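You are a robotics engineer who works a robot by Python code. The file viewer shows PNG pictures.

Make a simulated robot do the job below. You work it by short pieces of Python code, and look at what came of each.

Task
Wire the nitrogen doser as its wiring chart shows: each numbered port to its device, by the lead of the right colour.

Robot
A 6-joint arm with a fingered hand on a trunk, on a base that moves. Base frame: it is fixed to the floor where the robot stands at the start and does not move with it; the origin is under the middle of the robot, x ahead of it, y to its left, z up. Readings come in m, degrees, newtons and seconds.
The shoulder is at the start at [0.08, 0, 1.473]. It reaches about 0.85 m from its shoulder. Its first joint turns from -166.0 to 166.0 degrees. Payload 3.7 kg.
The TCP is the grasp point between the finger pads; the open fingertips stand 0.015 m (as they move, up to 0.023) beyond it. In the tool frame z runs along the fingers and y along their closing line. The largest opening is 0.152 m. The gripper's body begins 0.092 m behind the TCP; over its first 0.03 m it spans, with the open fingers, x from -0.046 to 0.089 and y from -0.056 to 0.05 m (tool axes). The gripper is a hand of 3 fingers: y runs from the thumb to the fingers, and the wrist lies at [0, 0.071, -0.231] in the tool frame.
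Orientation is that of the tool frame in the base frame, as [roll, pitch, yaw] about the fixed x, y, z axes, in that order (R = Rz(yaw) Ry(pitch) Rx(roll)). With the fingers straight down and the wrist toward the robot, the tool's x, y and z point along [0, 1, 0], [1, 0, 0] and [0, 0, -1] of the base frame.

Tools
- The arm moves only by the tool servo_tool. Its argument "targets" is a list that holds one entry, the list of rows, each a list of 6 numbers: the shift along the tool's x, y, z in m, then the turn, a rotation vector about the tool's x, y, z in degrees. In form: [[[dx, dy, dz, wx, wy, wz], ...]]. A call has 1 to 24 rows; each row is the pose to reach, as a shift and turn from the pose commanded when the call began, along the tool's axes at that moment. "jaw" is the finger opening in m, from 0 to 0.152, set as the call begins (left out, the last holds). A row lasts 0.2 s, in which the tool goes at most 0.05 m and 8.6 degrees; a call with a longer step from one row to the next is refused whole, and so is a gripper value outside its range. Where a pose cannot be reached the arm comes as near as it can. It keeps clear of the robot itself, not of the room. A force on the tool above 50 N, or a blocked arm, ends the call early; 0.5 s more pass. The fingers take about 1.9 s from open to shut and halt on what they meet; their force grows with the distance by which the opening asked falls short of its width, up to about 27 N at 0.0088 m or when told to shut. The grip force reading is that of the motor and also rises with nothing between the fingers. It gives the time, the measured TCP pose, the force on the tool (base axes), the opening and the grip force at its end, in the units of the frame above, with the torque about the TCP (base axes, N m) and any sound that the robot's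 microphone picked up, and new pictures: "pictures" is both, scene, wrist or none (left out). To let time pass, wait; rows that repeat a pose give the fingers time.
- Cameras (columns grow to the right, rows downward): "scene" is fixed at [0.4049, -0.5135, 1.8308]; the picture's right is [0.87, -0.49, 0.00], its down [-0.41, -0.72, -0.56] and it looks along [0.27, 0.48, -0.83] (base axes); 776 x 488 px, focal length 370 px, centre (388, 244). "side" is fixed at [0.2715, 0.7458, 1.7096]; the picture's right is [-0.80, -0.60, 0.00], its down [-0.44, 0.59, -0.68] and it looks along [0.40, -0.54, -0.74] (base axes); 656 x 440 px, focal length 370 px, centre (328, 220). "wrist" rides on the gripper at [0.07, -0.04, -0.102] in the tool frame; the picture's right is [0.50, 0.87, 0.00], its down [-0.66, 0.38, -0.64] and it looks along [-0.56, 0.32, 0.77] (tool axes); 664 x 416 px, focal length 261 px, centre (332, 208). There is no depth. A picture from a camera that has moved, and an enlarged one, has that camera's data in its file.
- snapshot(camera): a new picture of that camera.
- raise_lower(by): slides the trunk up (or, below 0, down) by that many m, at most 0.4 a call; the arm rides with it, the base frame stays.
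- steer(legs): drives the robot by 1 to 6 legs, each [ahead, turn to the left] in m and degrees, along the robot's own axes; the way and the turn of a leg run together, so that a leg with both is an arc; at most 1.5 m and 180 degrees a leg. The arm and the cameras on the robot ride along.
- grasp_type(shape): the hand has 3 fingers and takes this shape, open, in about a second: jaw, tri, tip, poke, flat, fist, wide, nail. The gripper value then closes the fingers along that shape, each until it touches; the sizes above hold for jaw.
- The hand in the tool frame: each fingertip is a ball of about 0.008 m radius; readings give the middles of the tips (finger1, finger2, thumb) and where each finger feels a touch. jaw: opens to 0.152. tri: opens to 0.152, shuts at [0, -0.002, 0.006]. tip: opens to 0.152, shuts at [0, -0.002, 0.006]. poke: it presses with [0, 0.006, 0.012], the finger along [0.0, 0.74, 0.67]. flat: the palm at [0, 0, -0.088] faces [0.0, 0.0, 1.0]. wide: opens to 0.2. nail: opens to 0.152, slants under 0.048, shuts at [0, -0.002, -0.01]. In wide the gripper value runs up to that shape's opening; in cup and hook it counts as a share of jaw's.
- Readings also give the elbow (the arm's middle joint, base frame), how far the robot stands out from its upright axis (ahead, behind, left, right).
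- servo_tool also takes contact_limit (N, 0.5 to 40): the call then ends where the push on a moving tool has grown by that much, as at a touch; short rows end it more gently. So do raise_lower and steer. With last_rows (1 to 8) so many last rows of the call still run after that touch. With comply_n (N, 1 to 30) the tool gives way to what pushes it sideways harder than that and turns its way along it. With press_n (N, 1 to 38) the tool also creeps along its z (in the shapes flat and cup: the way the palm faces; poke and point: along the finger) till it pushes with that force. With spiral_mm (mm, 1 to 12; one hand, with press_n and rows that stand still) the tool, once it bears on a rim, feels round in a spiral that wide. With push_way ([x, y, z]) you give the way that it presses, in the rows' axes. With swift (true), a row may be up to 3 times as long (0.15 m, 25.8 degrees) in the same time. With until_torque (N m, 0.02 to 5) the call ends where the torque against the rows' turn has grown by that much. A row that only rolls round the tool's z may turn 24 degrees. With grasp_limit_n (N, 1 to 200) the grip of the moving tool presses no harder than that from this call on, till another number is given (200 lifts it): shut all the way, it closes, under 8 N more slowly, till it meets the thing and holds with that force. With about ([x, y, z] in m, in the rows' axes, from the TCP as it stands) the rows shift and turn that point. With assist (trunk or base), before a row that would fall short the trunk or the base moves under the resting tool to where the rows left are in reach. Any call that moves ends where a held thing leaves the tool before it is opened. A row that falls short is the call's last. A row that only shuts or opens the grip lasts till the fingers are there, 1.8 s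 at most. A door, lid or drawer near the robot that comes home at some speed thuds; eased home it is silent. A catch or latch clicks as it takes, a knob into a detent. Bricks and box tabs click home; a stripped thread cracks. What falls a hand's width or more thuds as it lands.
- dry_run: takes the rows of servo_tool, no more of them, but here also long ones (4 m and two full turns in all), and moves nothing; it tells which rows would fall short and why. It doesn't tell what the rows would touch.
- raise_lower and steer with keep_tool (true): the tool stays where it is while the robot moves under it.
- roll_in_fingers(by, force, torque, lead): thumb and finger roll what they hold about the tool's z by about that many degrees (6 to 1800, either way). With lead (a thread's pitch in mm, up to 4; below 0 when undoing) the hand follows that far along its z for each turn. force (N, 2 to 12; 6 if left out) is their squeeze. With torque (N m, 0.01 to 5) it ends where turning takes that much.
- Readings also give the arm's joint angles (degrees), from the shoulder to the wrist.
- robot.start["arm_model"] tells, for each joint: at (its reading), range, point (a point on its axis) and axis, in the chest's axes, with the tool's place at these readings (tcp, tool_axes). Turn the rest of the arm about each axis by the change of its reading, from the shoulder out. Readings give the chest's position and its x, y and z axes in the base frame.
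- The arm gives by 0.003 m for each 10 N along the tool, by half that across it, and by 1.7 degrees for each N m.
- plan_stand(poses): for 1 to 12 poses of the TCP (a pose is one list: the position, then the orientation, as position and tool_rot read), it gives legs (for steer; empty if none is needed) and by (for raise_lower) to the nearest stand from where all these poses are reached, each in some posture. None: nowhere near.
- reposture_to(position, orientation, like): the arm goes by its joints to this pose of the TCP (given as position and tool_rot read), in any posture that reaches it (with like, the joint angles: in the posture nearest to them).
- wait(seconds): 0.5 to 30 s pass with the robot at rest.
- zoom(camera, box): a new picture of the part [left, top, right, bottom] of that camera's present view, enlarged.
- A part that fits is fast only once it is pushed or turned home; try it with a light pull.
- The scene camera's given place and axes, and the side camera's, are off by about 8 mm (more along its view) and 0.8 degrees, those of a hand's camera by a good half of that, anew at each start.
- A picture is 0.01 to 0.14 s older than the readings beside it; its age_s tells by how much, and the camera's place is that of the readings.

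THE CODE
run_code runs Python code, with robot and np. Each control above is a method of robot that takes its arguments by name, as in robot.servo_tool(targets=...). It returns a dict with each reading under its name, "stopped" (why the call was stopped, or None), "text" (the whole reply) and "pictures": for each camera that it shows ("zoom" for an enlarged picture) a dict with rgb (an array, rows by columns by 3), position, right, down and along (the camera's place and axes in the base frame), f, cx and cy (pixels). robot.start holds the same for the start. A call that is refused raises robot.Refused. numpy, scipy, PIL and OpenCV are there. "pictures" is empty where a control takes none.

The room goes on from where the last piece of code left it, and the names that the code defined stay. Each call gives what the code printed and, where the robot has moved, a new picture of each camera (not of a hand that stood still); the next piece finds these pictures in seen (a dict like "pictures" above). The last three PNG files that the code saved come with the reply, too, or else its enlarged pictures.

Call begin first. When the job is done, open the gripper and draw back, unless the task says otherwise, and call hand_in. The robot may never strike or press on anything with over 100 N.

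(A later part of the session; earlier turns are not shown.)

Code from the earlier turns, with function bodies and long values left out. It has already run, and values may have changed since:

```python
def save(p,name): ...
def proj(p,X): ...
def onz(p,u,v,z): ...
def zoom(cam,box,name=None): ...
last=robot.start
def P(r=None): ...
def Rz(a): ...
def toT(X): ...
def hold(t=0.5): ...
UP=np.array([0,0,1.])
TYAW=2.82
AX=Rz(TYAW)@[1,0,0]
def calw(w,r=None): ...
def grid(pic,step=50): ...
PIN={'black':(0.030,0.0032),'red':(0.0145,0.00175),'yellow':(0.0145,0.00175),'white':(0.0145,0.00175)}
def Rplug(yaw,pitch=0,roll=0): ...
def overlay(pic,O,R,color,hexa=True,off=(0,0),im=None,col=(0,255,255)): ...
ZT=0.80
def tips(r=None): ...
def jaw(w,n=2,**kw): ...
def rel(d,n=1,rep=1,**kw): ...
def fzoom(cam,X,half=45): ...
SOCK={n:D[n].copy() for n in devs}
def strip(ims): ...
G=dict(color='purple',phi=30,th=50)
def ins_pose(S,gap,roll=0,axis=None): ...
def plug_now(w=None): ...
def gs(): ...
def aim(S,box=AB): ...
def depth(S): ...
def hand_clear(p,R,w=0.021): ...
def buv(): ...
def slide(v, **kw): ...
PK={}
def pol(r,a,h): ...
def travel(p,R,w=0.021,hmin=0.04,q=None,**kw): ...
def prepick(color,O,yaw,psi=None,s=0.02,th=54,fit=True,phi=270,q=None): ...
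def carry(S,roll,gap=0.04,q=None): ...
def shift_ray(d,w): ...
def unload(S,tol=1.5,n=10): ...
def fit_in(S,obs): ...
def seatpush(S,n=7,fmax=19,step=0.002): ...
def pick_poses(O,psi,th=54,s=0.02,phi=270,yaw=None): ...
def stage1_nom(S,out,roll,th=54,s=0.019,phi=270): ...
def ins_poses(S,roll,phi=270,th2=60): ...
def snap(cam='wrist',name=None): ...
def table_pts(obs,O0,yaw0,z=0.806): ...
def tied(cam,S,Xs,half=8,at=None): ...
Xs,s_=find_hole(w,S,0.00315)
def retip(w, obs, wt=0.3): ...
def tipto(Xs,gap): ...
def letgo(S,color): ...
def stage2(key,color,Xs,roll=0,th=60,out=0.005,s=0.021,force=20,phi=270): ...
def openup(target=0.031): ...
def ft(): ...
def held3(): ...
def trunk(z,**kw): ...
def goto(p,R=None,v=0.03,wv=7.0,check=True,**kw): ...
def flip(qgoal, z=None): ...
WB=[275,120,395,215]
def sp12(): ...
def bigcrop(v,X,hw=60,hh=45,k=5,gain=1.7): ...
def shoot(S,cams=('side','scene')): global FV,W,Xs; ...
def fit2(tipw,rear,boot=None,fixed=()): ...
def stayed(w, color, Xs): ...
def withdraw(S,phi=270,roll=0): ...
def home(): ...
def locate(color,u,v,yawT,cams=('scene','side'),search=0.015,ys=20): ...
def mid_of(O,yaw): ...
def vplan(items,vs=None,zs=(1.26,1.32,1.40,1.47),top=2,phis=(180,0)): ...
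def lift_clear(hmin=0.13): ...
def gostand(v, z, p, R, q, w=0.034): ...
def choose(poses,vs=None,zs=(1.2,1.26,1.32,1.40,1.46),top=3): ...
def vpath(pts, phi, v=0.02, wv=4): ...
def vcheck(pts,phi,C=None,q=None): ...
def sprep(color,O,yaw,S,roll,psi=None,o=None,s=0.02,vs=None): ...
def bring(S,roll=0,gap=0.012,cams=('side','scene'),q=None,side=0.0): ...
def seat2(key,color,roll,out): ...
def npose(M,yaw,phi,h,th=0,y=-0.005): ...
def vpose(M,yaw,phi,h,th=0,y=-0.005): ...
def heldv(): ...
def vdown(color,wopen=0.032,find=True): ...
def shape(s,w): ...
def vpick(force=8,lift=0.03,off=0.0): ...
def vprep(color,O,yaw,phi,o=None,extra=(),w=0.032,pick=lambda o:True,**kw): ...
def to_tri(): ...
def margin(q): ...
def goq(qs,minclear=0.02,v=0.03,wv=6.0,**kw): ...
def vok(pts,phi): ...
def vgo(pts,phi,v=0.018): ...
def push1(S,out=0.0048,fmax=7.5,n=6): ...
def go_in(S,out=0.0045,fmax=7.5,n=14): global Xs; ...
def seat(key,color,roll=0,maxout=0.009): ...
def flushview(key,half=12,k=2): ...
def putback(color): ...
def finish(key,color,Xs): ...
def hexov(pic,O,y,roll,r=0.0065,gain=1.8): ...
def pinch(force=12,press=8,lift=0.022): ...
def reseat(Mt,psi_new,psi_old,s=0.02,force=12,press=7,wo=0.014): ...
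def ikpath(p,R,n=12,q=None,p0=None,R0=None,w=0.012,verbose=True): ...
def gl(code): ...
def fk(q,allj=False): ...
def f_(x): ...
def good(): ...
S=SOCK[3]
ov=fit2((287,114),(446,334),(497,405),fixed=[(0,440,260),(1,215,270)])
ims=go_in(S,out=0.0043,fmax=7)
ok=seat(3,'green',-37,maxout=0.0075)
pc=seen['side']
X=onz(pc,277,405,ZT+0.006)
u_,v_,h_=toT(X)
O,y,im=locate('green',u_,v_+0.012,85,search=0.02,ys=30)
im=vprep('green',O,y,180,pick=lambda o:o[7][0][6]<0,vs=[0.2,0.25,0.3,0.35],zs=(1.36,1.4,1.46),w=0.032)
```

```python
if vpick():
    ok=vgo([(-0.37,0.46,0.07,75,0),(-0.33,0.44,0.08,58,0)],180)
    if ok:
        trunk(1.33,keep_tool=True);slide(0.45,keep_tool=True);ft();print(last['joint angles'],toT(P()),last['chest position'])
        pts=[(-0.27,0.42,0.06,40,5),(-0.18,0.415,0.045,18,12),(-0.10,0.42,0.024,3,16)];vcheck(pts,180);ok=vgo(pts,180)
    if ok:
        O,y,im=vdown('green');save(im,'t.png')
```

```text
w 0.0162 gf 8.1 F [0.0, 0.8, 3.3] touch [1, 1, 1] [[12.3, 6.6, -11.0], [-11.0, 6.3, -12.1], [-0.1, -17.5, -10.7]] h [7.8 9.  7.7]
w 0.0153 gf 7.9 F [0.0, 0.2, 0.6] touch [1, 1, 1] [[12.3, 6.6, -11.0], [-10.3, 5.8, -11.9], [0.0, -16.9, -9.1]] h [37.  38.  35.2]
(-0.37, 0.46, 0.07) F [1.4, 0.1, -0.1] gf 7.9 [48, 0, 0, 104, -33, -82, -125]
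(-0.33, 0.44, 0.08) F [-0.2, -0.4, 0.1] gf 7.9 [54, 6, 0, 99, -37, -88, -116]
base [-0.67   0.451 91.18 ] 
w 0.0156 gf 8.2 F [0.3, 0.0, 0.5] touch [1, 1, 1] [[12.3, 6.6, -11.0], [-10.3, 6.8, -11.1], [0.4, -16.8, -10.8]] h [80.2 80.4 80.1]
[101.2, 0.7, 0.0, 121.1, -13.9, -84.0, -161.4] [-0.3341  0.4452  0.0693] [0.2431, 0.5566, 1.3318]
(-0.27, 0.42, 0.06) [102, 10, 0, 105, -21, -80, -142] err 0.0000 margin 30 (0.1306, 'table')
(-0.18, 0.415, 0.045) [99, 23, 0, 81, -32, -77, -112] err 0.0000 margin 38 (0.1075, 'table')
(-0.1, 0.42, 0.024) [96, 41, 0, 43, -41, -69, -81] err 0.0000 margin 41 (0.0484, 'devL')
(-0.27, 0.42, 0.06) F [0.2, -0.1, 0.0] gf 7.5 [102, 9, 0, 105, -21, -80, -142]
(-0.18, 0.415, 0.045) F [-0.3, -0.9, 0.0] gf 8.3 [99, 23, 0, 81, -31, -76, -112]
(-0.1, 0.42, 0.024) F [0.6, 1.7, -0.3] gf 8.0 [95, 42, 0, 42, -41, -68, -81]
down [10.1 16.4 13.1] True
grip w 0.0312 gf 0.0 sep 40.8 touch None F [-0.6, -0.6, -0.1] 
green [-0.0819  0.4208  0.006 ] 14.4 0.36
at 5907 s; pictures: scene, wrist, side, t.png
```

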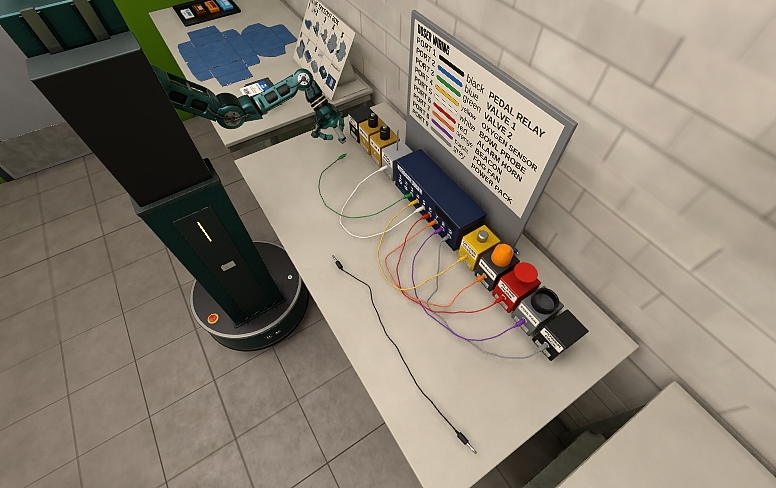

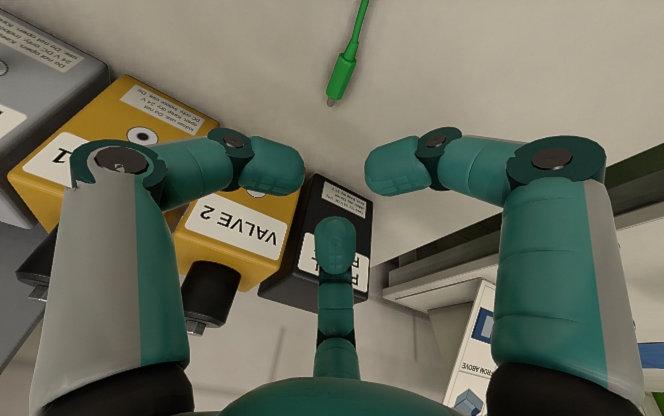

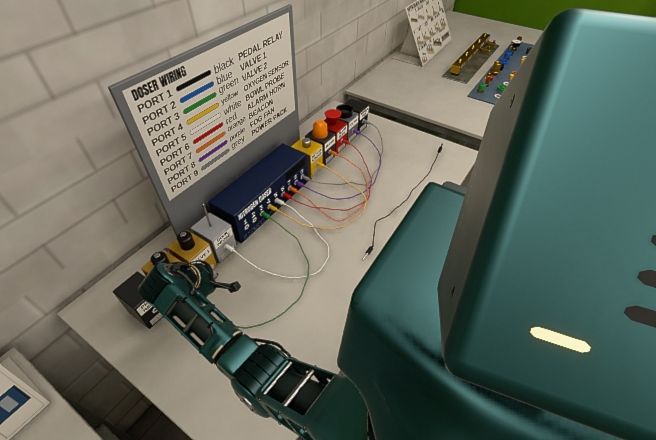

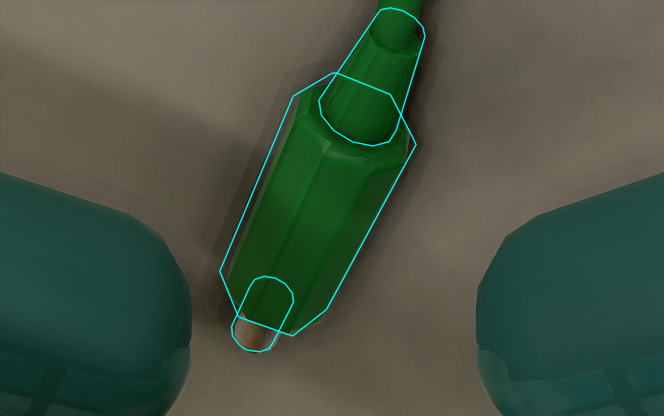

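```python
S=SOCK['valve2'];to_tri();im=sprep('green',O,y,S,0,psi=y-3,vs=[-0.05,0,0.05,0.1,0.15])
print(pinch(),sp12())
W1=calw(zoom('wrist',WB));save(strip([im,np.clip(W1['rgb']*1.5,0,255).astype(np.uint8)]),'t.png')
```

```text
(np.float64(21.6), np.float64(-0.67), 0.05, 1.2, 23, 0.0439, 0.0084) [  55.   24.   86.  -63.  -31. -123.] [  57.   37.   51. -110.  -36.  -73.]
(np.float64(16.7), np.float64(-0.67), 0.1, 1.2, 18, 0.036, 0.0084) [  61.   19.   94.  -51.  -28. -134.] [  62.   31.   63. -104.  -29.  -80.]
(np.float64(16.7), np.float64(-0.67), 0.1, 1.26, 18, 0.0443, 0.0084) [  61.   18.   83.  -75.  -23. -108.] [  62.   34.   44. -127.  -36.  -53.]
base [-0.66   0.051 91.18 ] 
wrist fit: moved(a,l) [1.6 2.8] yaw 15.9 score 0.34
[54.5, 21.0, 0.0, 79.9, -77.9, -28.4, -105.8]
w 0.0176 gf 0.1 F [0.3, -0.7, 5.6] touch [1, 1, 0] [[13.3, 8.3, 6.2], [-14.1, 8.5, 6.8], [0.3, -16.7, 6.2]] h [ 8.9  8.5 29.2]
w 0.0081 gf 11.6 F [0.7, 0.0, 7.4] touch [1, 1, 1] [[10.9, 6.9, 4.8], [-12.0, 7.2, 4.9], [0.3, -3.2, 2.9]] h [ 9.2  9.1 18.6]
w 0.0082 gf 11.6 F [0.2, -0.6, 0.9] touch [1, 1, 1] [[11.3, 6.6, 5.2], [-12.0, 7.2, 4.9], [0.3, -3.2, 2.9]] h [27.1 27.  36.5]
True 23.309654652096416
at 5934 s; pictures: scene, wrist, side, t.png
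```

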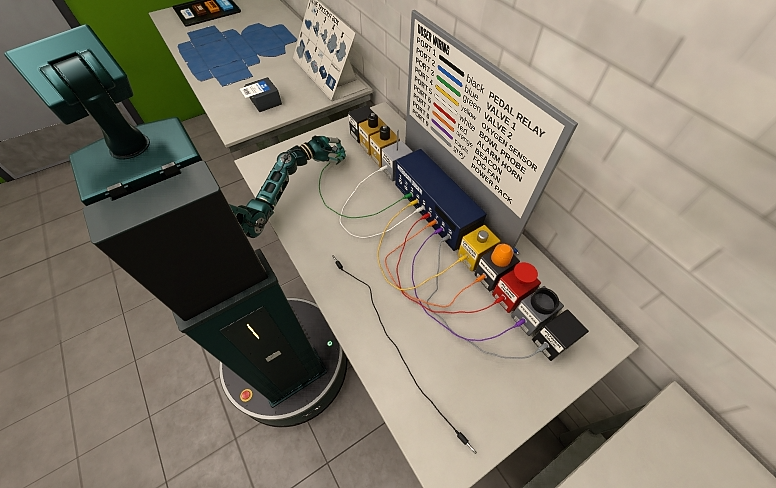

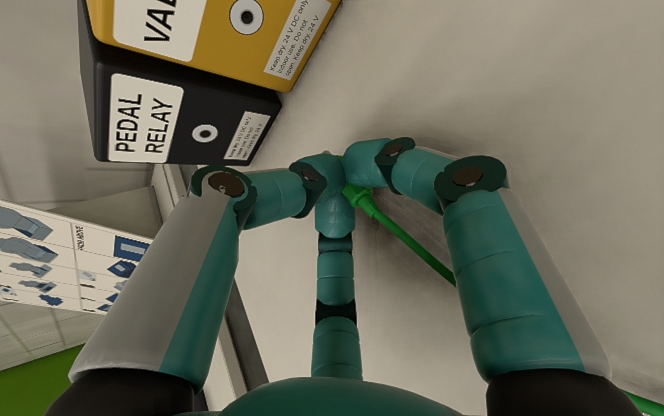

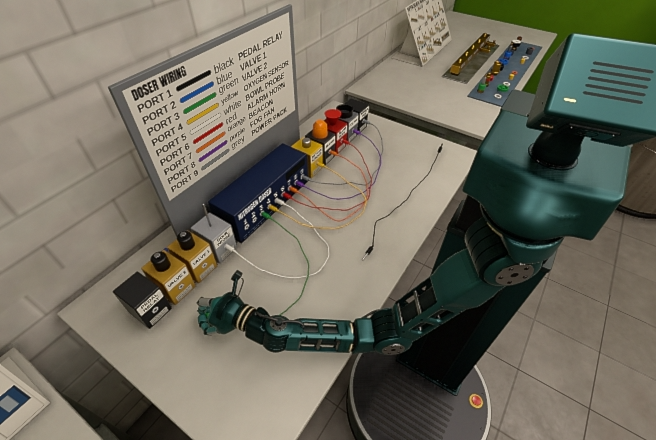

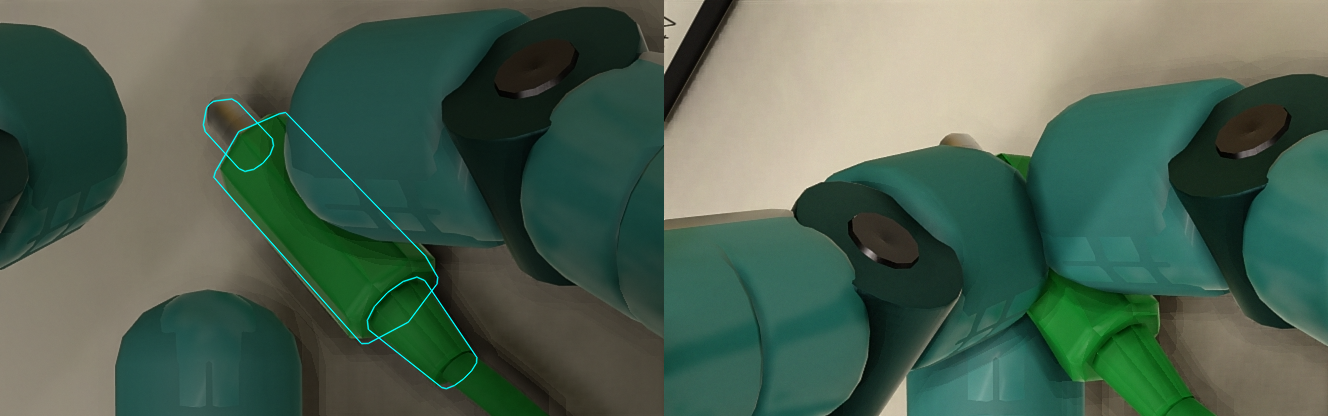

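```python
print(bring(S,0,cams=('side','scene'),side=0.0))
```

```text
grip w 0.0077 gf 11.8 sep 22.7 touch [1, 1, 1] F [0.4, -0.6, 0.2] 
grip w 0.0085 gf 11.9 sep 22.1 touch [1, 1, 1] F [-0.2, -0.1, 0.2] 
wrist hole 0.97 [-0.  -1.4  0.6]
side hole score 0.98 [ 0.  -1.3  1.6]
scene hole score 0.97 [ 0.  -2.   1.2]
nominal tip px [[288.0, 133.0], [442.0, 318.0], [205.0, 264.0]]
True
at 5938 s; pictures: scene, wrist, side, v0.png, v1.png, v2.png
```

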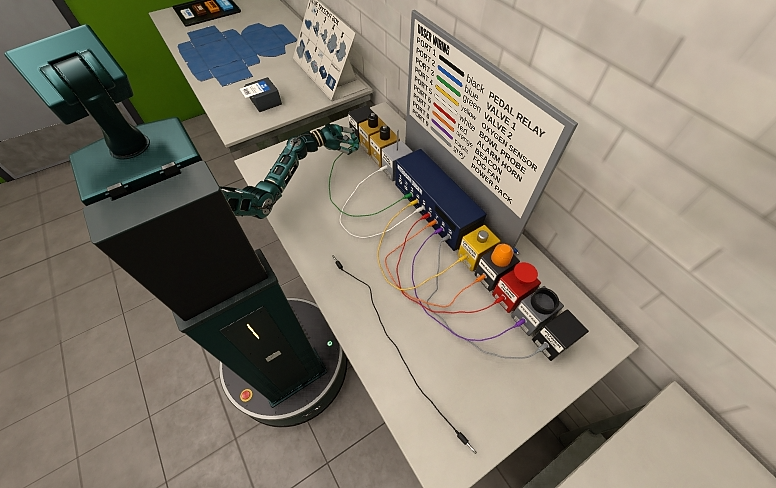

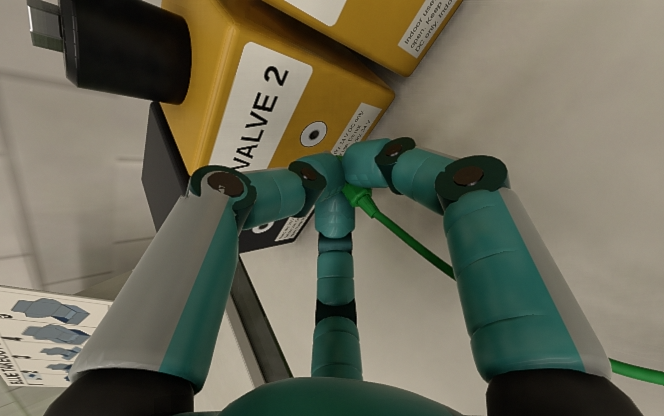

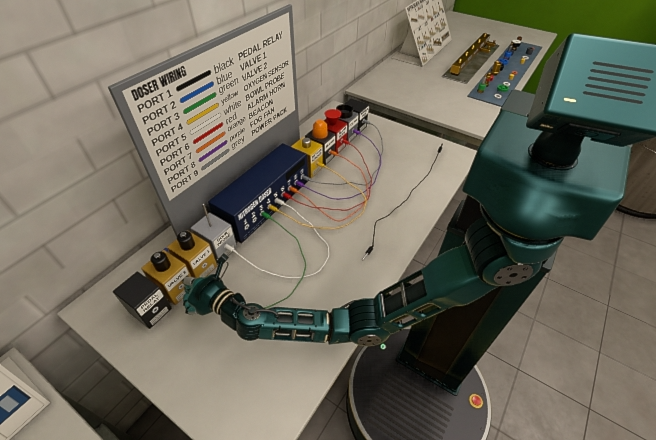

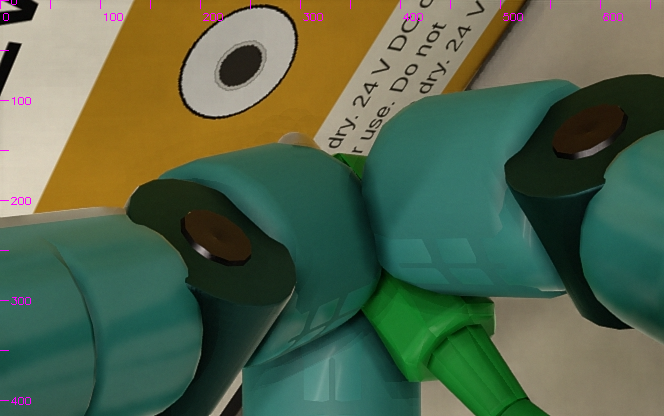

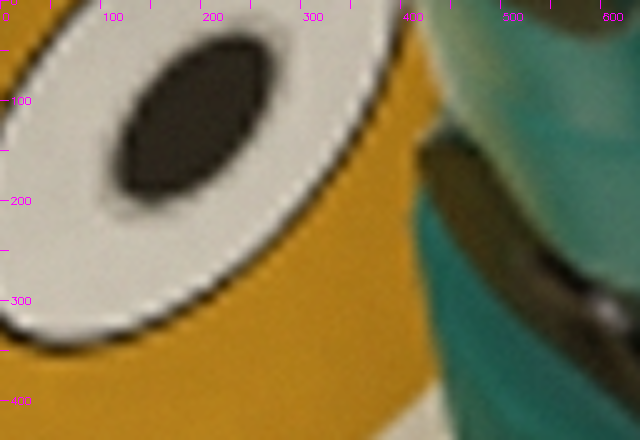

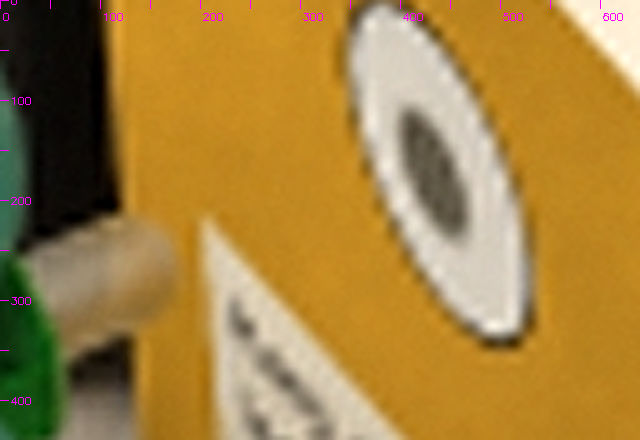

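```python
ov=fit2((286,139),(458,347),None,fixed=[(1,168,250)]);save(ov,'t.png')
for out in (0.007,0.006,0.005,0.004): print(out,hand_clear(*ins_pose(Xs,out-0.0095,0),0.007))
```

```text
res [-0.1  0.3  0.4  0.3  1.4  0.2 -0.2 -1.   0.7] yaw,pitch [ 5.2 -0.8] lat,up,skew,s [  0.7   3.6   2.1 -18.1]
0.007 (0.0048, 'devL', 12)
0.006 (0.0038, 'devL', 12)
0.005 (0.0028, 'devL', 12)
0.004 (0.0018, 'devL', 12)
at 5938 s; pictures: t.png
```

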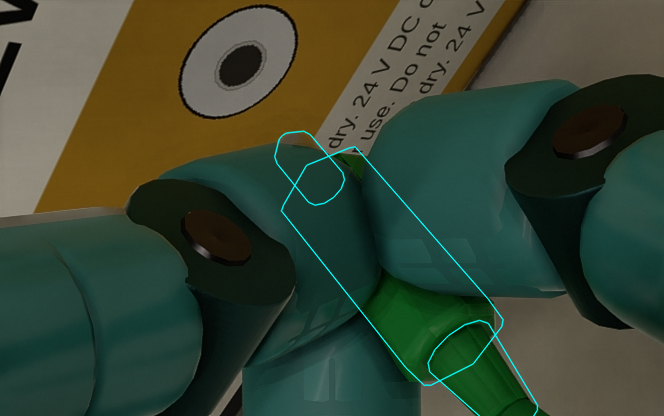

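```python
ims=go_in(S,out=0.0045,fmax=7);save(strip(ims),'t.png');print(depth(Xs))
```

```text
grip w 0.0087 gf 12.0 sep 22.1 touch [1, 1, 1] F [-0.6, -0.7, -0.2] 
aim: hole score 0.96 seen-nominal [ 0.  -0.4 -0.8] gap 5.8 err(l,up) [-0.96 -0.52] axis [ 3.1 -0.3]
aim: hole score 0.96 seen-nominal [ 0.  -1.1  0.8] gap 5.3 err(l,up) [-0.64  1.21] axis [ 3.  -0.3]
aim: hole score 0.80 seen-nominal [ 0.  -1.7 -0.2] gap 4.9 err(l,up) [ 1.1  -0.61] axis [ 3.1 -0.2]
front-to-face 10.1 F(a,l,u) [ 0.3 -0.   0.3] w 0.0087 12.1 {} 
front-to-face 7.9 F(a,l,u) [ 0.2 -0.7 -0.1] w 0.0082 12.3 {} stopped in row 3: the held thing left the tool; the commande
front-to-face 6.8 F(a,l,u) [-1.8 -0.8 -0.5] w 0.0082 12.1 {} 
front-to-face 6.2 F(a,l,u) [-2.9  0.  -0.3] w 0.0082 11.7 {} 
front-to-face 5.6 F(a,l,u) [-2.6  0.   0.1] w 0.0082 12.0 {} 
front-to-face 2.8 F(a,l,u) [-2.1 -0.1 -1.1] w 0.0081 11.9 {} 
grip w 0.0081 gf 11.9 sep 19.9 touch [1, 1, 0] F [-2.1, -0.2, -1.1] 
-0.002769494107988255
at 5951 s; pictures: scene, wrist, side, t.png
```

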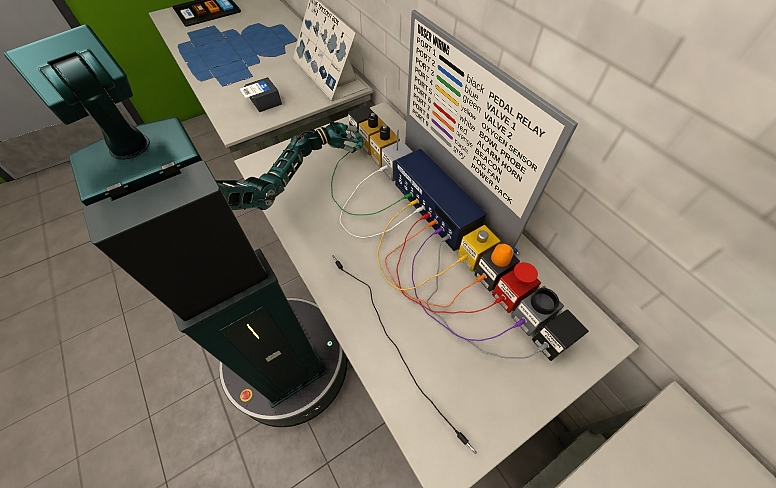

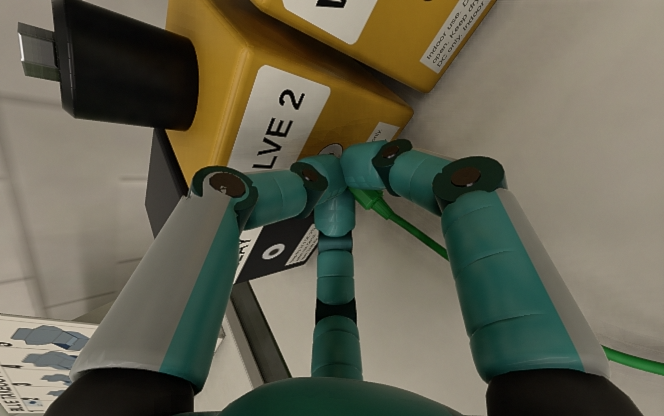

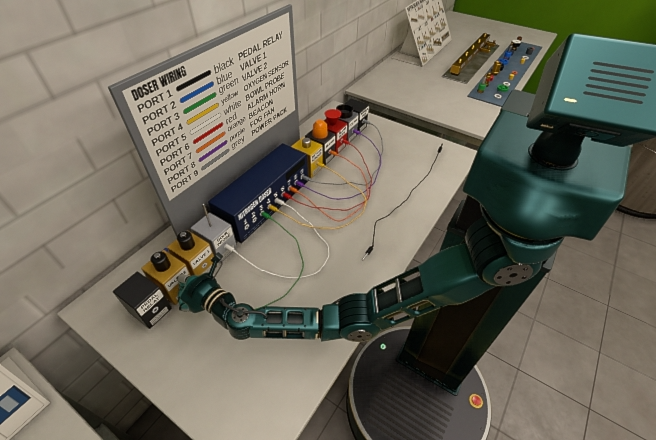

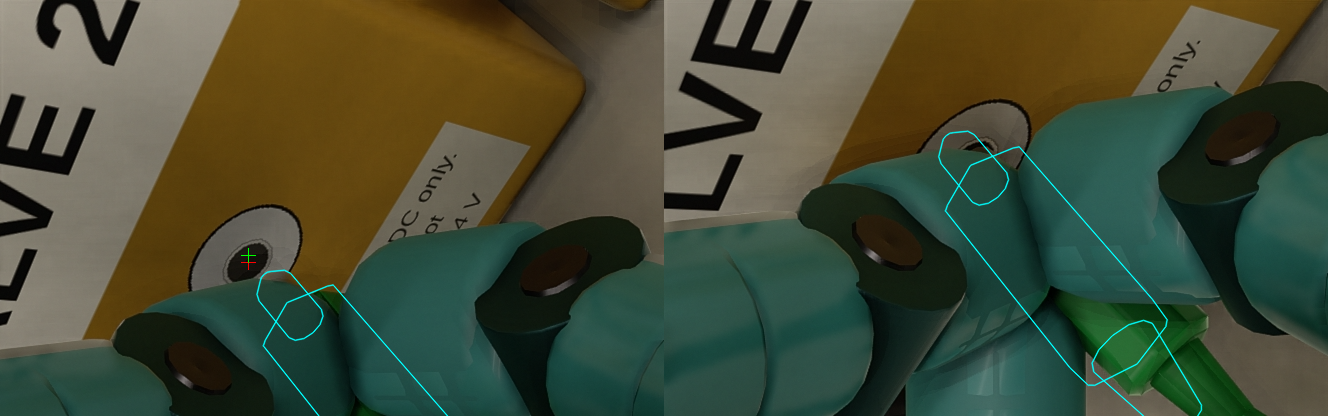

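```python
Wn=calw(zoom('wrist',[290,125,420,240]))
ims=[grid(np.clip(Wn['rgb']*1.7,0,255).astype(np.uint8))];FVs=[]
for cam in ('side','scene'):
    v_=bigcrop(fzoom(cam,S-AX*0.02,12),S-AX*0.015,hw=110 if cam=='scene' else 160,hh=70 if cam=='scene' else 104,k=3 if cam=='scene' else 2,gain=1.5);ims.append(grid(v_['rgb'].copy()));FVs.append(v_)
save(strip(ims),'t.png');print(((tips()-Xs)@Rz(TYAW)*1000).round(1));print([proj(v_,S).round() for v_ in FVs],proj(Wn,Xs).round())
```

```text
[[-21.4  -7.9   4.1]
 [-21.   12.    3.8]
 [-17.6   2.7  10.9]]
[array([198., 122.]), array([486., 145.])] [247. 117.]
at 5954 s; pictures: t.png
```

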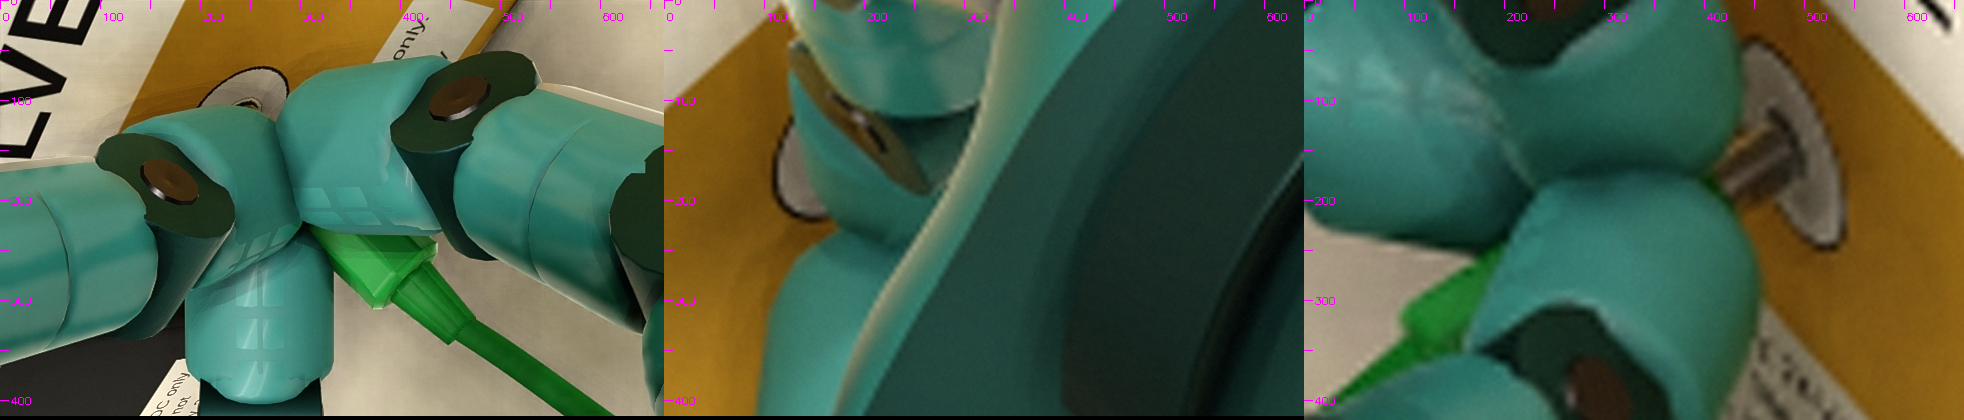

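```python
rel(-AX*0.012,n=6,rep=1);gs()
goto(P()-AX*0.05-UP*0.012,v=0.006);gs();ft()
G['O']=G['O']-G['R'][:,0]*0.004
O,y,im=putback('green');save(im,'t.png')
```

```text
grip w 0.0077 gf 12.0 sep 19.9 touch [1, 1, 0] F [0.7, 0.4, -0.3] 
grip w 0.0077 gf 12.1 sep 19.9 touch [1, 1, 0] F [0.4, -0.6, -0.2] 
w 0.0077 gf 12.1 F [0.4, -0.6, -0.2] touch [1, 1, 0] [[10.1, 5.9, 4.0], [-9.8, 6.4, 3.8], [-0.6, -1.6, 2.8]] h [42.  41.7 48.8]
[-0.0666  0.4056  0.006 ] 2.0 0.32
at 5967 s; pictures: scene, wrist, side, t.png
```

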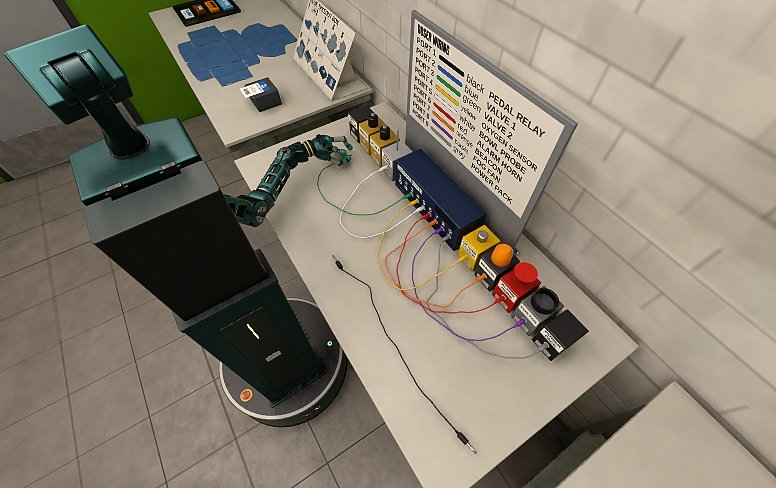

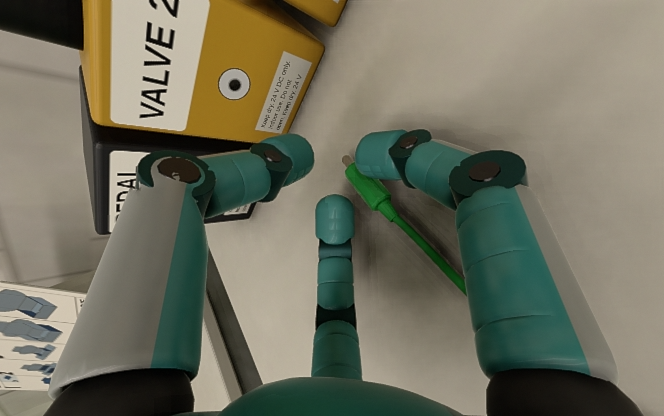

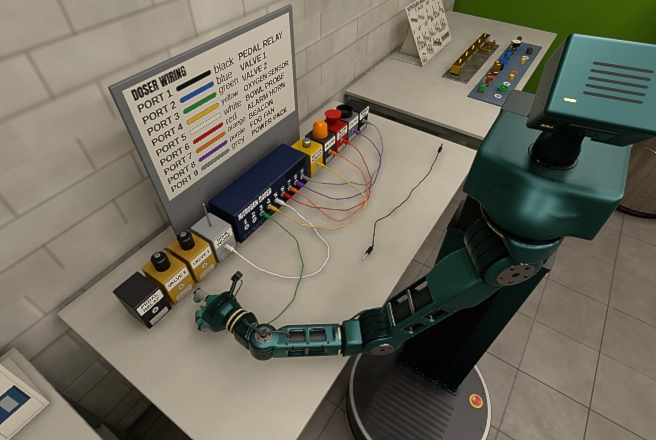

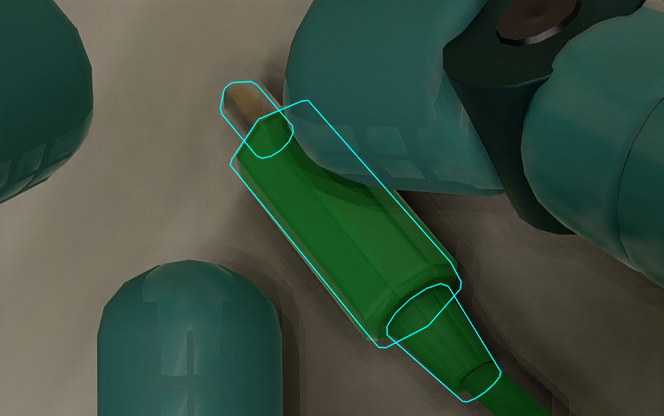

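```python
im=prepick('green',O,y,psi=y+3,s=0.0218,q=np.array(last['joint angles']))
ok=pinch();print(ok,sp12())
if ok: print(bring(S,0,cams=('side','scene'),side=0.0))
```

```text
wrist fit: moved(a,l) [-0.4  0.6] yaw 1.8 score 0.32
w 0.0164 gf 0.0 F [0.8, -0.1, 6.2] touch [1, 1, 0] [[13.7, 8.5, 6.2], [-15.0, 7.9, 6.2], [-0.7, -17.4, 6.4]] h [ 8.5  9.  29.5]
w 0.0071 gf 12.7 F [0.3, -0.8, 8.3] touch [1, 1, 1] [[10.6, 5.5, 5.8], [-11.9, 7.0, 5.1], [-0.4, -3.2, 3.1]] h [10.2  9.5 18.9]
w 0.0071 gf 11.9 F [-0.2, 0.2, -0.1] touch [1, 1, 1] [[11.8, 5.9, 4.6], [-11.5, 6.8, 4.9], [0.3, -2.8, 2.8]] h [26.7 25.8 34.8]
True 23.31930530697688
grip w 0.0059 gf 12.1 sep 23.3 touch [1, 1, 1] F [0.0, 0.0, 0.1] 
grip w 0.0061 gf 12.1 sep 23.3 touch [1, 1, 1] F [0.5, -0.7, -1.2] 
wrist hole 0.97 [ 0.  -0.6  0.5]
side hole score 0.98 [ 0.  -0.5  1.5]
scene hole score 0.96 [ 0.  -1.2  1.1]
nominal tip px [[281.0, 120.0], [425.0, 319.0], [215.0, 262.0]]
True
at 5984 s; pictures: scene, wrist, side, v0.png, v1.png, v2.png
```

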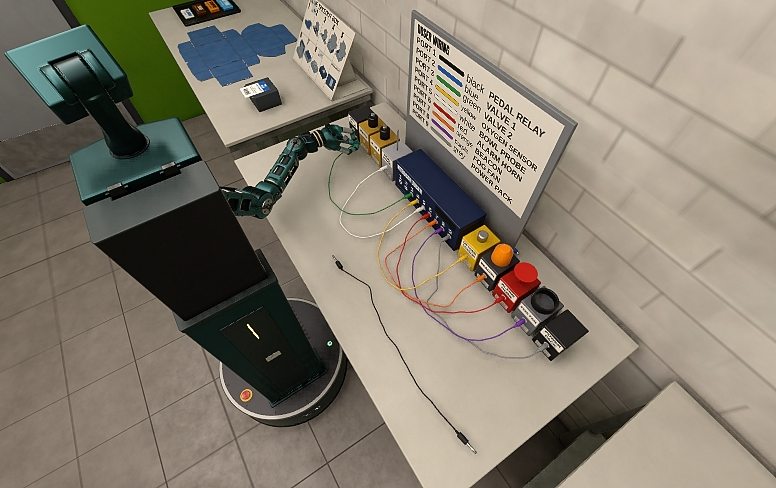

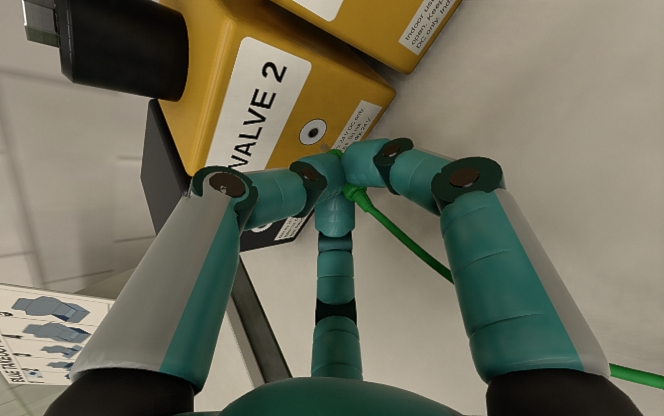

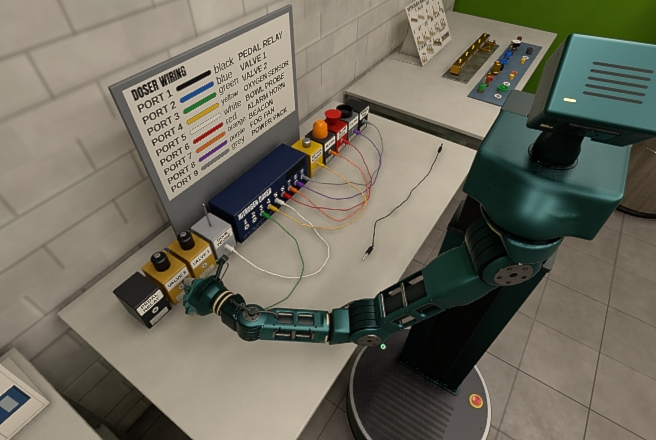

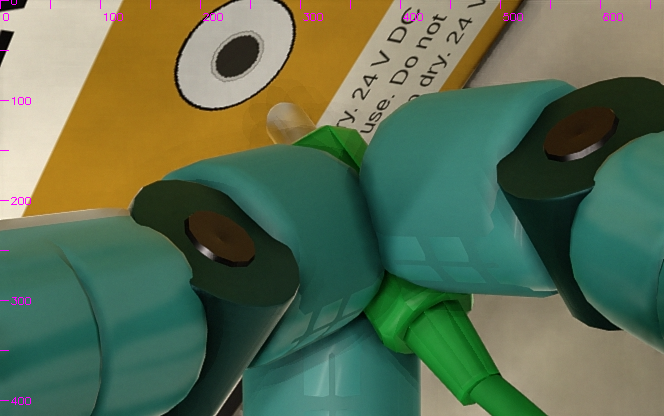

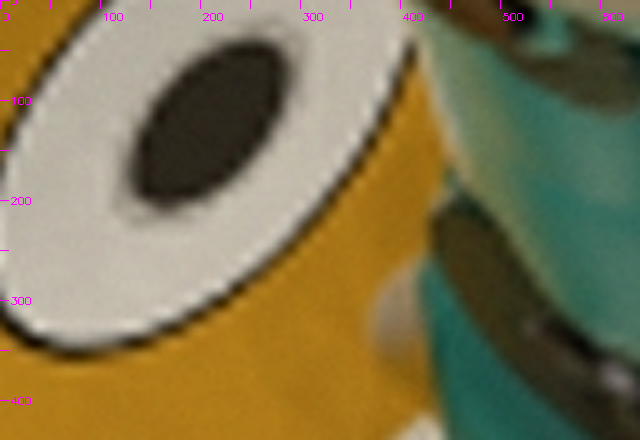

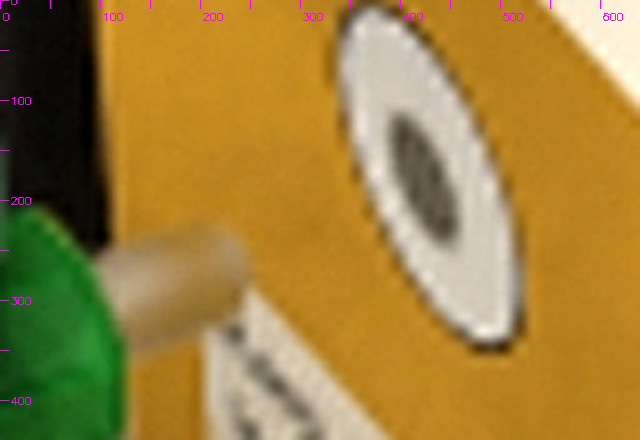

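```python
def go_in(S,out=0.0045,fmax=7.5,n=14,gap=0.006):
    global Xs
    Lp=PIN[G['color']][0]
    goto(*ins_pose(Xs,gap,G['roll']),v=0.004,wv=1.5);hold();gs()
    for k in range(6):
        e,g,s_,im0=aim(S)
        if s_<0.8: break
        O,R=plug_now();Xs=O+R[:,0]*Lp+e+g*AX
        if np.linalg.norm(e)<0.00055 or k==5: break
        rel(e*0.7+AX*(g-gap)*0.5,n=2,rep=2);hold()
    if last['gripper_force']<3: return [im0]
    rel((0.6*e if s_>=0.8 else 0*e)+AX*(g-0.001),n=3,rep=1,contact_limit=3)
    push1(Xs,out=out,fmax=fmax,n=n)
    w=calw(zoom('wrist',WB));return [im0,overlay(w,*plug_now(w),G['color'])]
ov=fit2((277,111),(433,322),(480,390),fixed=[(0,392,303),(1,238,264)])
ims=go_in(S,out=0.0042,fmax=7);save(strip([ov]+ims),'t.png');print(depth(Xs))
```

```text
res [ 0.4  0.4 -0.7 -0.7  1.2  0.7  0.4 -0.1  0.7 -0.5 -0.7 -0.4  0. ] yaw,pitch [ 3.6 -3.1] lat,up,skew,s [  0.4   3.3   0.1 -22.6]
grip w 0.0058 gf 11.8 sep 23.3 touch [1, 1, 1] F [0.1, -0.1, -0.5] 
aim: hole score 0.95 seen-nominal [-0.  -1.6  0.7] gap 4.6 err(l,up) [-0.99 -0.95] axis [2.7 0.1]
aim: hole score 0.95 seen-nominal [-0.  -1.9  0.5] gap 5.6 err(l,up) [ 0.27 -0.79] axis [2.7 0.1]
aim: hole score 0.97 seen-nominal [-0.  -1.8  0.7] gap 6.2 err(l,up) [0.17 1.11] axis [2.6 0. ]
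aim: hole score 0.96 seen-nominal [-0.  -1.4  0.4] gap 6.5 err(l,up) [ 0.46 -0.25] axis [2.6 0.1]
front-to-face 9.1 F(a,l,u) [-0.8  0.3 -0.4] w 0.0062 12.0 {} 
front-to-face 6.5 F(a,l,u) [-1.7  0.5  0.2] w 0.0064 11.1 {} 
front-to-face 6.0 F(a,l,u) [-3.   0.3  0. ] w 0.0064 11.6 {} 
front-to-face 5.6 F(a,l,u) [-4.2  0.6  1. ] w 0.0065 12.4 {} 
front-to-face 4.0 F(a,l,u) [-5.2 -1.1 -0.1] w 0.0064 11.8 {} 
grip w 0.0064 gf 11.8 sep 22.3 touch [1, 1, 1] F [-5.1, -1.4, -0.1] 
-0.003960233953419203
at 5998 s; pictures: scene, wrist, side, t.png
```

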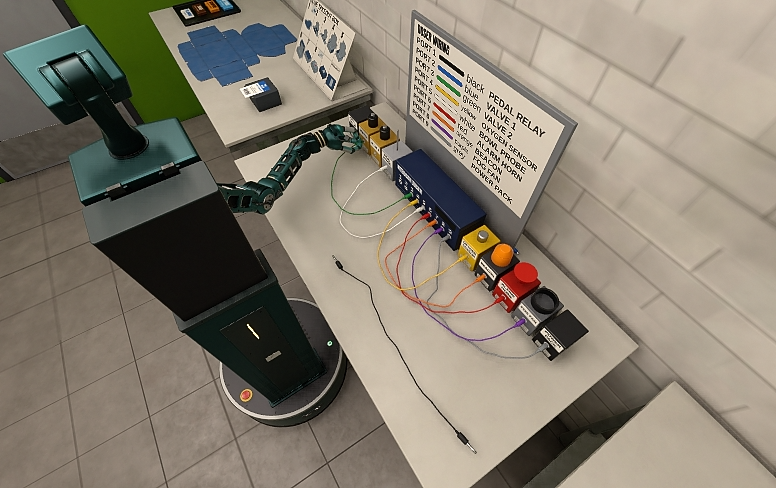

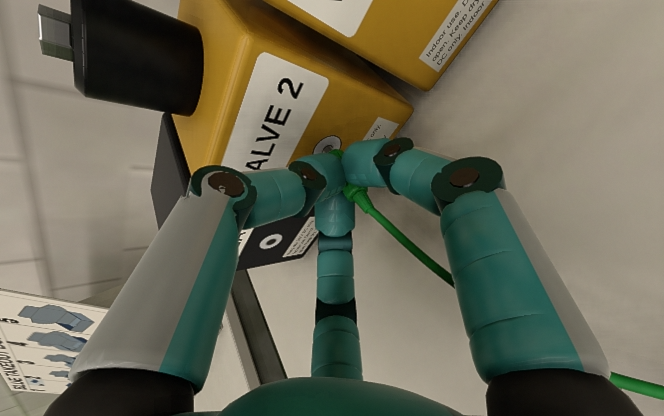

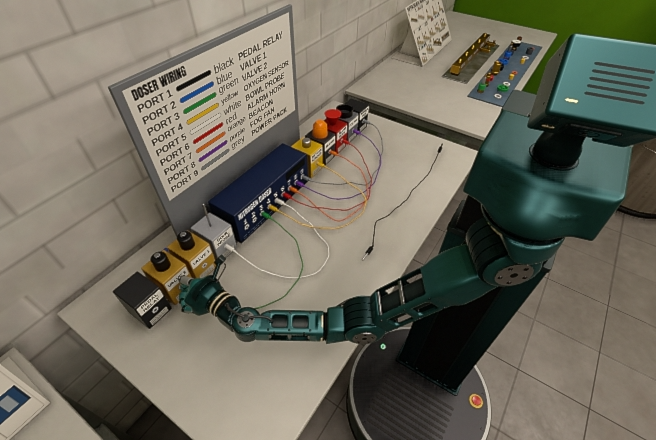

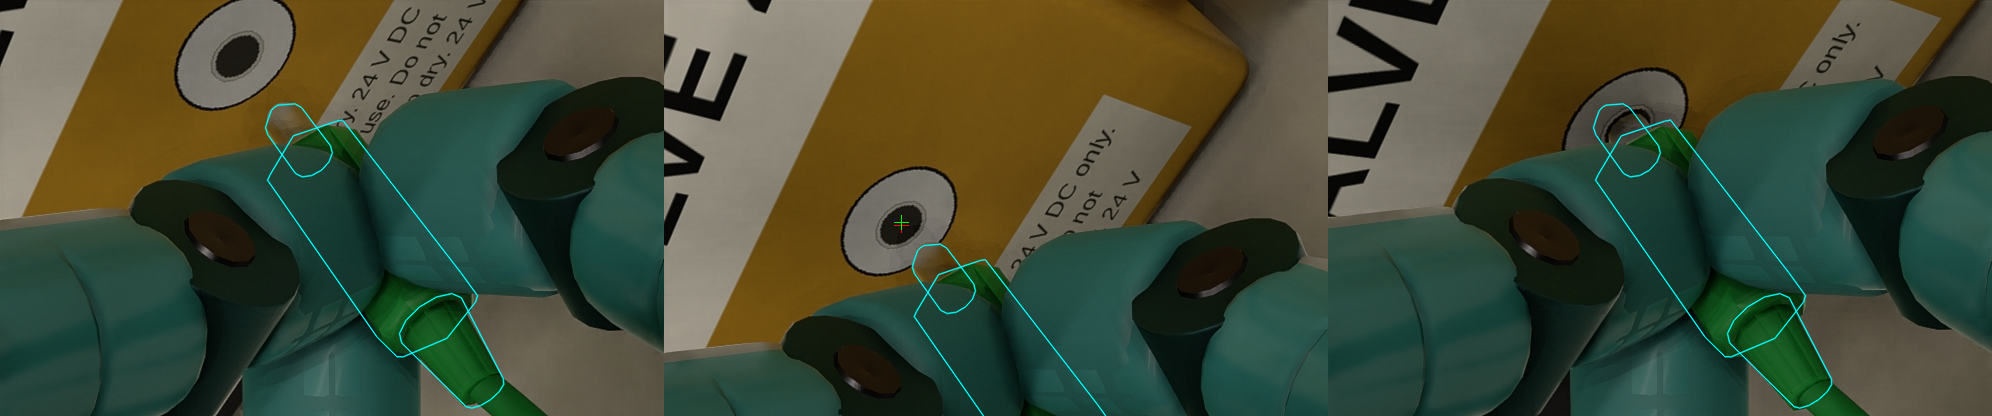

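```python
ok=seat('valve2','green',0,maxout=0.0075);print(ok)
if ok:
    withdraw(Xs,270,0); rel(UP*0.06-AX*0.05,n=4); home(); save(flushview('valve2'),'t2.png')
```

```text
grip w 0.0065 gf 12.0 sep 22.3 touch [1, 1, 1] F [-0.5, 0.4, 0.1] 
grip w 0.0148 gf 0.0 sep 28.1 touch [1, 0, 0] F [-0.5, -0.4, 0.9] 
grip w 0.0148 gf 0.1 sep 28.1 touch None F [-0.1, -0.3, 0.3] 
grip w 0.0219 gf 0.0 sep 31.4 touch None F [-0.1, -0.2, -0.5] 
out 6.0 score 0.19
clear (0.0086, 'devL', 12) (109.3, 33.3, 6.6)
grip w 0.0219 gf 0.2 sep 31.4 touch None F [0.0, -0.1, 0.2] 
grip w 0.0069 gf 7.9 sep 23.0 touch [1, 1, 1] F [0.0, 0.3, 1.0] 
grip w 0.0067 gf 19.2 sep 22.9 touch [1, 1, 1] F [2.0, 0.6, 1.1] 
[[-30.3, -10.9, -4.6], [-29.4, 12.0, -3.7], [-24.9, 1.1, 8.5]]
[-28.8   2.3   0.4] F [-1.9  0.7  1.3] w 0.007 20.2 [1, 1, 1] [] 
[-28.3   2.3   0.4] F [-6.2  0.2  1.5] w 0.0071 19.9 [1, 1, 1] [] 
[-26.    2.6  -0.8] F [-9.3 -0.8  1.2] w 0.0076 20.0 [1, 1, 1] [] 
[-26.7   1.3   0.8] F [-12.6   0.    1.5] w 0.0077 20.0 [1, 1, 1] [] 
[-25.7   2.3   2.4] F [-16.4  -0.7   2.7] w 0.0076 20.0 [1, 1, 1] [] 
[-25.5   1.7  -0.1] F [-18.4  -1.4   4.1] w 0.0088 20.3 [1, 1, 1] [] 
[-26.4   1.2   0.7] F [-21.3  -0.6   3.6] w 0.0094 20.4 [1, 1, 1] [] 
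False
at 6018 s; pictures: scene, wrist, side, t.png
```

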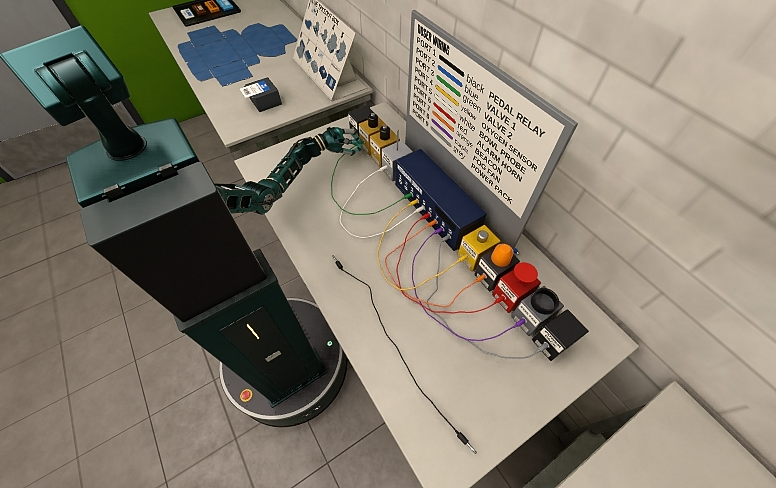

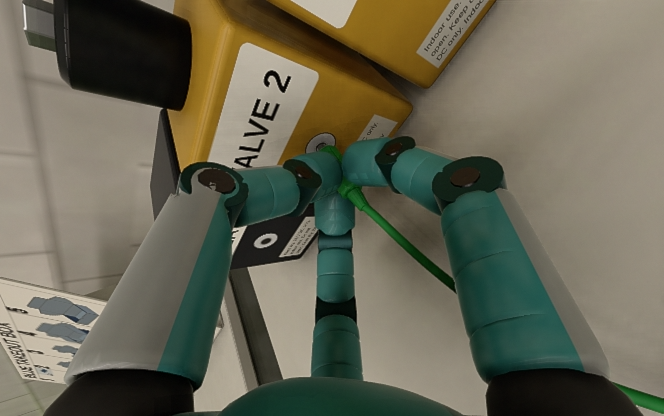

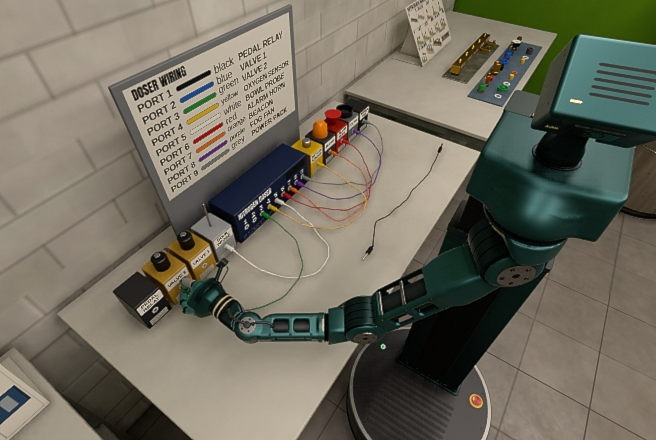

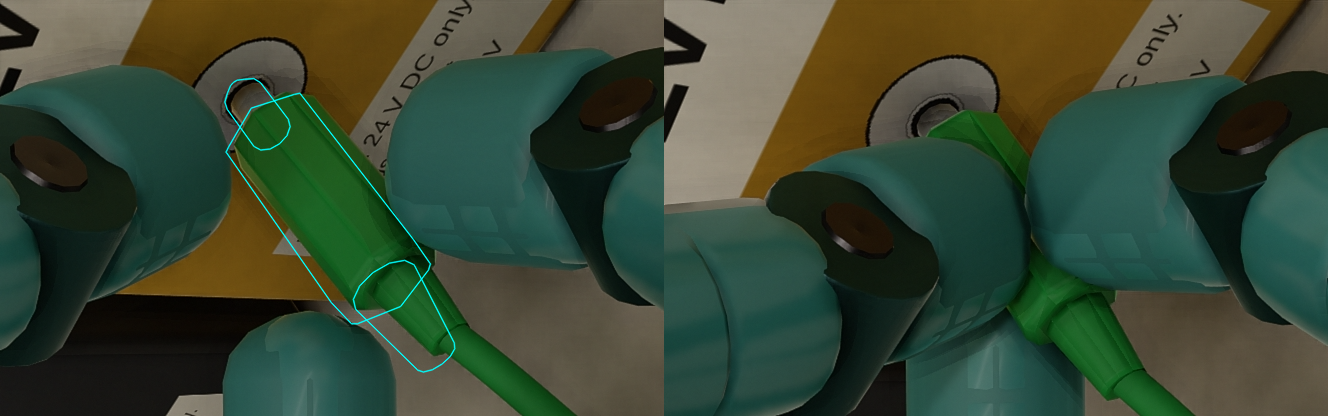

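```python
unload(Xs,tol=2.0);gs()
jaw(0.0145,3,grasp_limit_n=200);rel(-AX*0.003,n=2,rep=1);jaw(0.022,3);hold();gs()
Wn=calw(zoom('wrist',[280,120,400,215]))
ims=[grid(np.clip(overlay(Wn,Xs-AX*0.005,Rplug(TYAW),'green')*1.7,0,255).astype(np.uint8))];FVs=[]
for cam in ('side','scene'):
    v_=bigcrop(fzoom(cam,S-AX*0.02,12),S-AX*0.018,hw=110 if cam=='scene' else 160,hh=70 if cam=='scene' else 104,k=3 if cam=='scene' else 2,gain=1.5);ims.append(grid(overlay(v_,S-AX*0.005,Rplug(TYAW),'green')));FVs.append(v_)
save(strip(ims),'t.png');print(((tips()-Xs)@Rz(TYAW)*1000).round(1),((Xs-S)@Rz(TYAW)*1000).round(1))
```

```text
grip w 0.0087 gf 20.7 sep 23.3 touch [1, 1, 1] F [-1.0, 0.6, 2.5] 
grip w 0.0087 gf 20.7 sep 23.3 touch [1, 1, 1] F [-1.0, 0.6, 2.5] 
grip w 0.0238 gf 0.0 sep 35.0 touch None F [-0.1, -0.2, -0.4] 
[[-33.2 -15.   -8.5]
 [-31.8  20.   -8.2]
 [-16.5   2.4  18.5]] [-0.1 -1.3  0.1]
at 6024 s; pictures: scene, wrist, side, t.png
```

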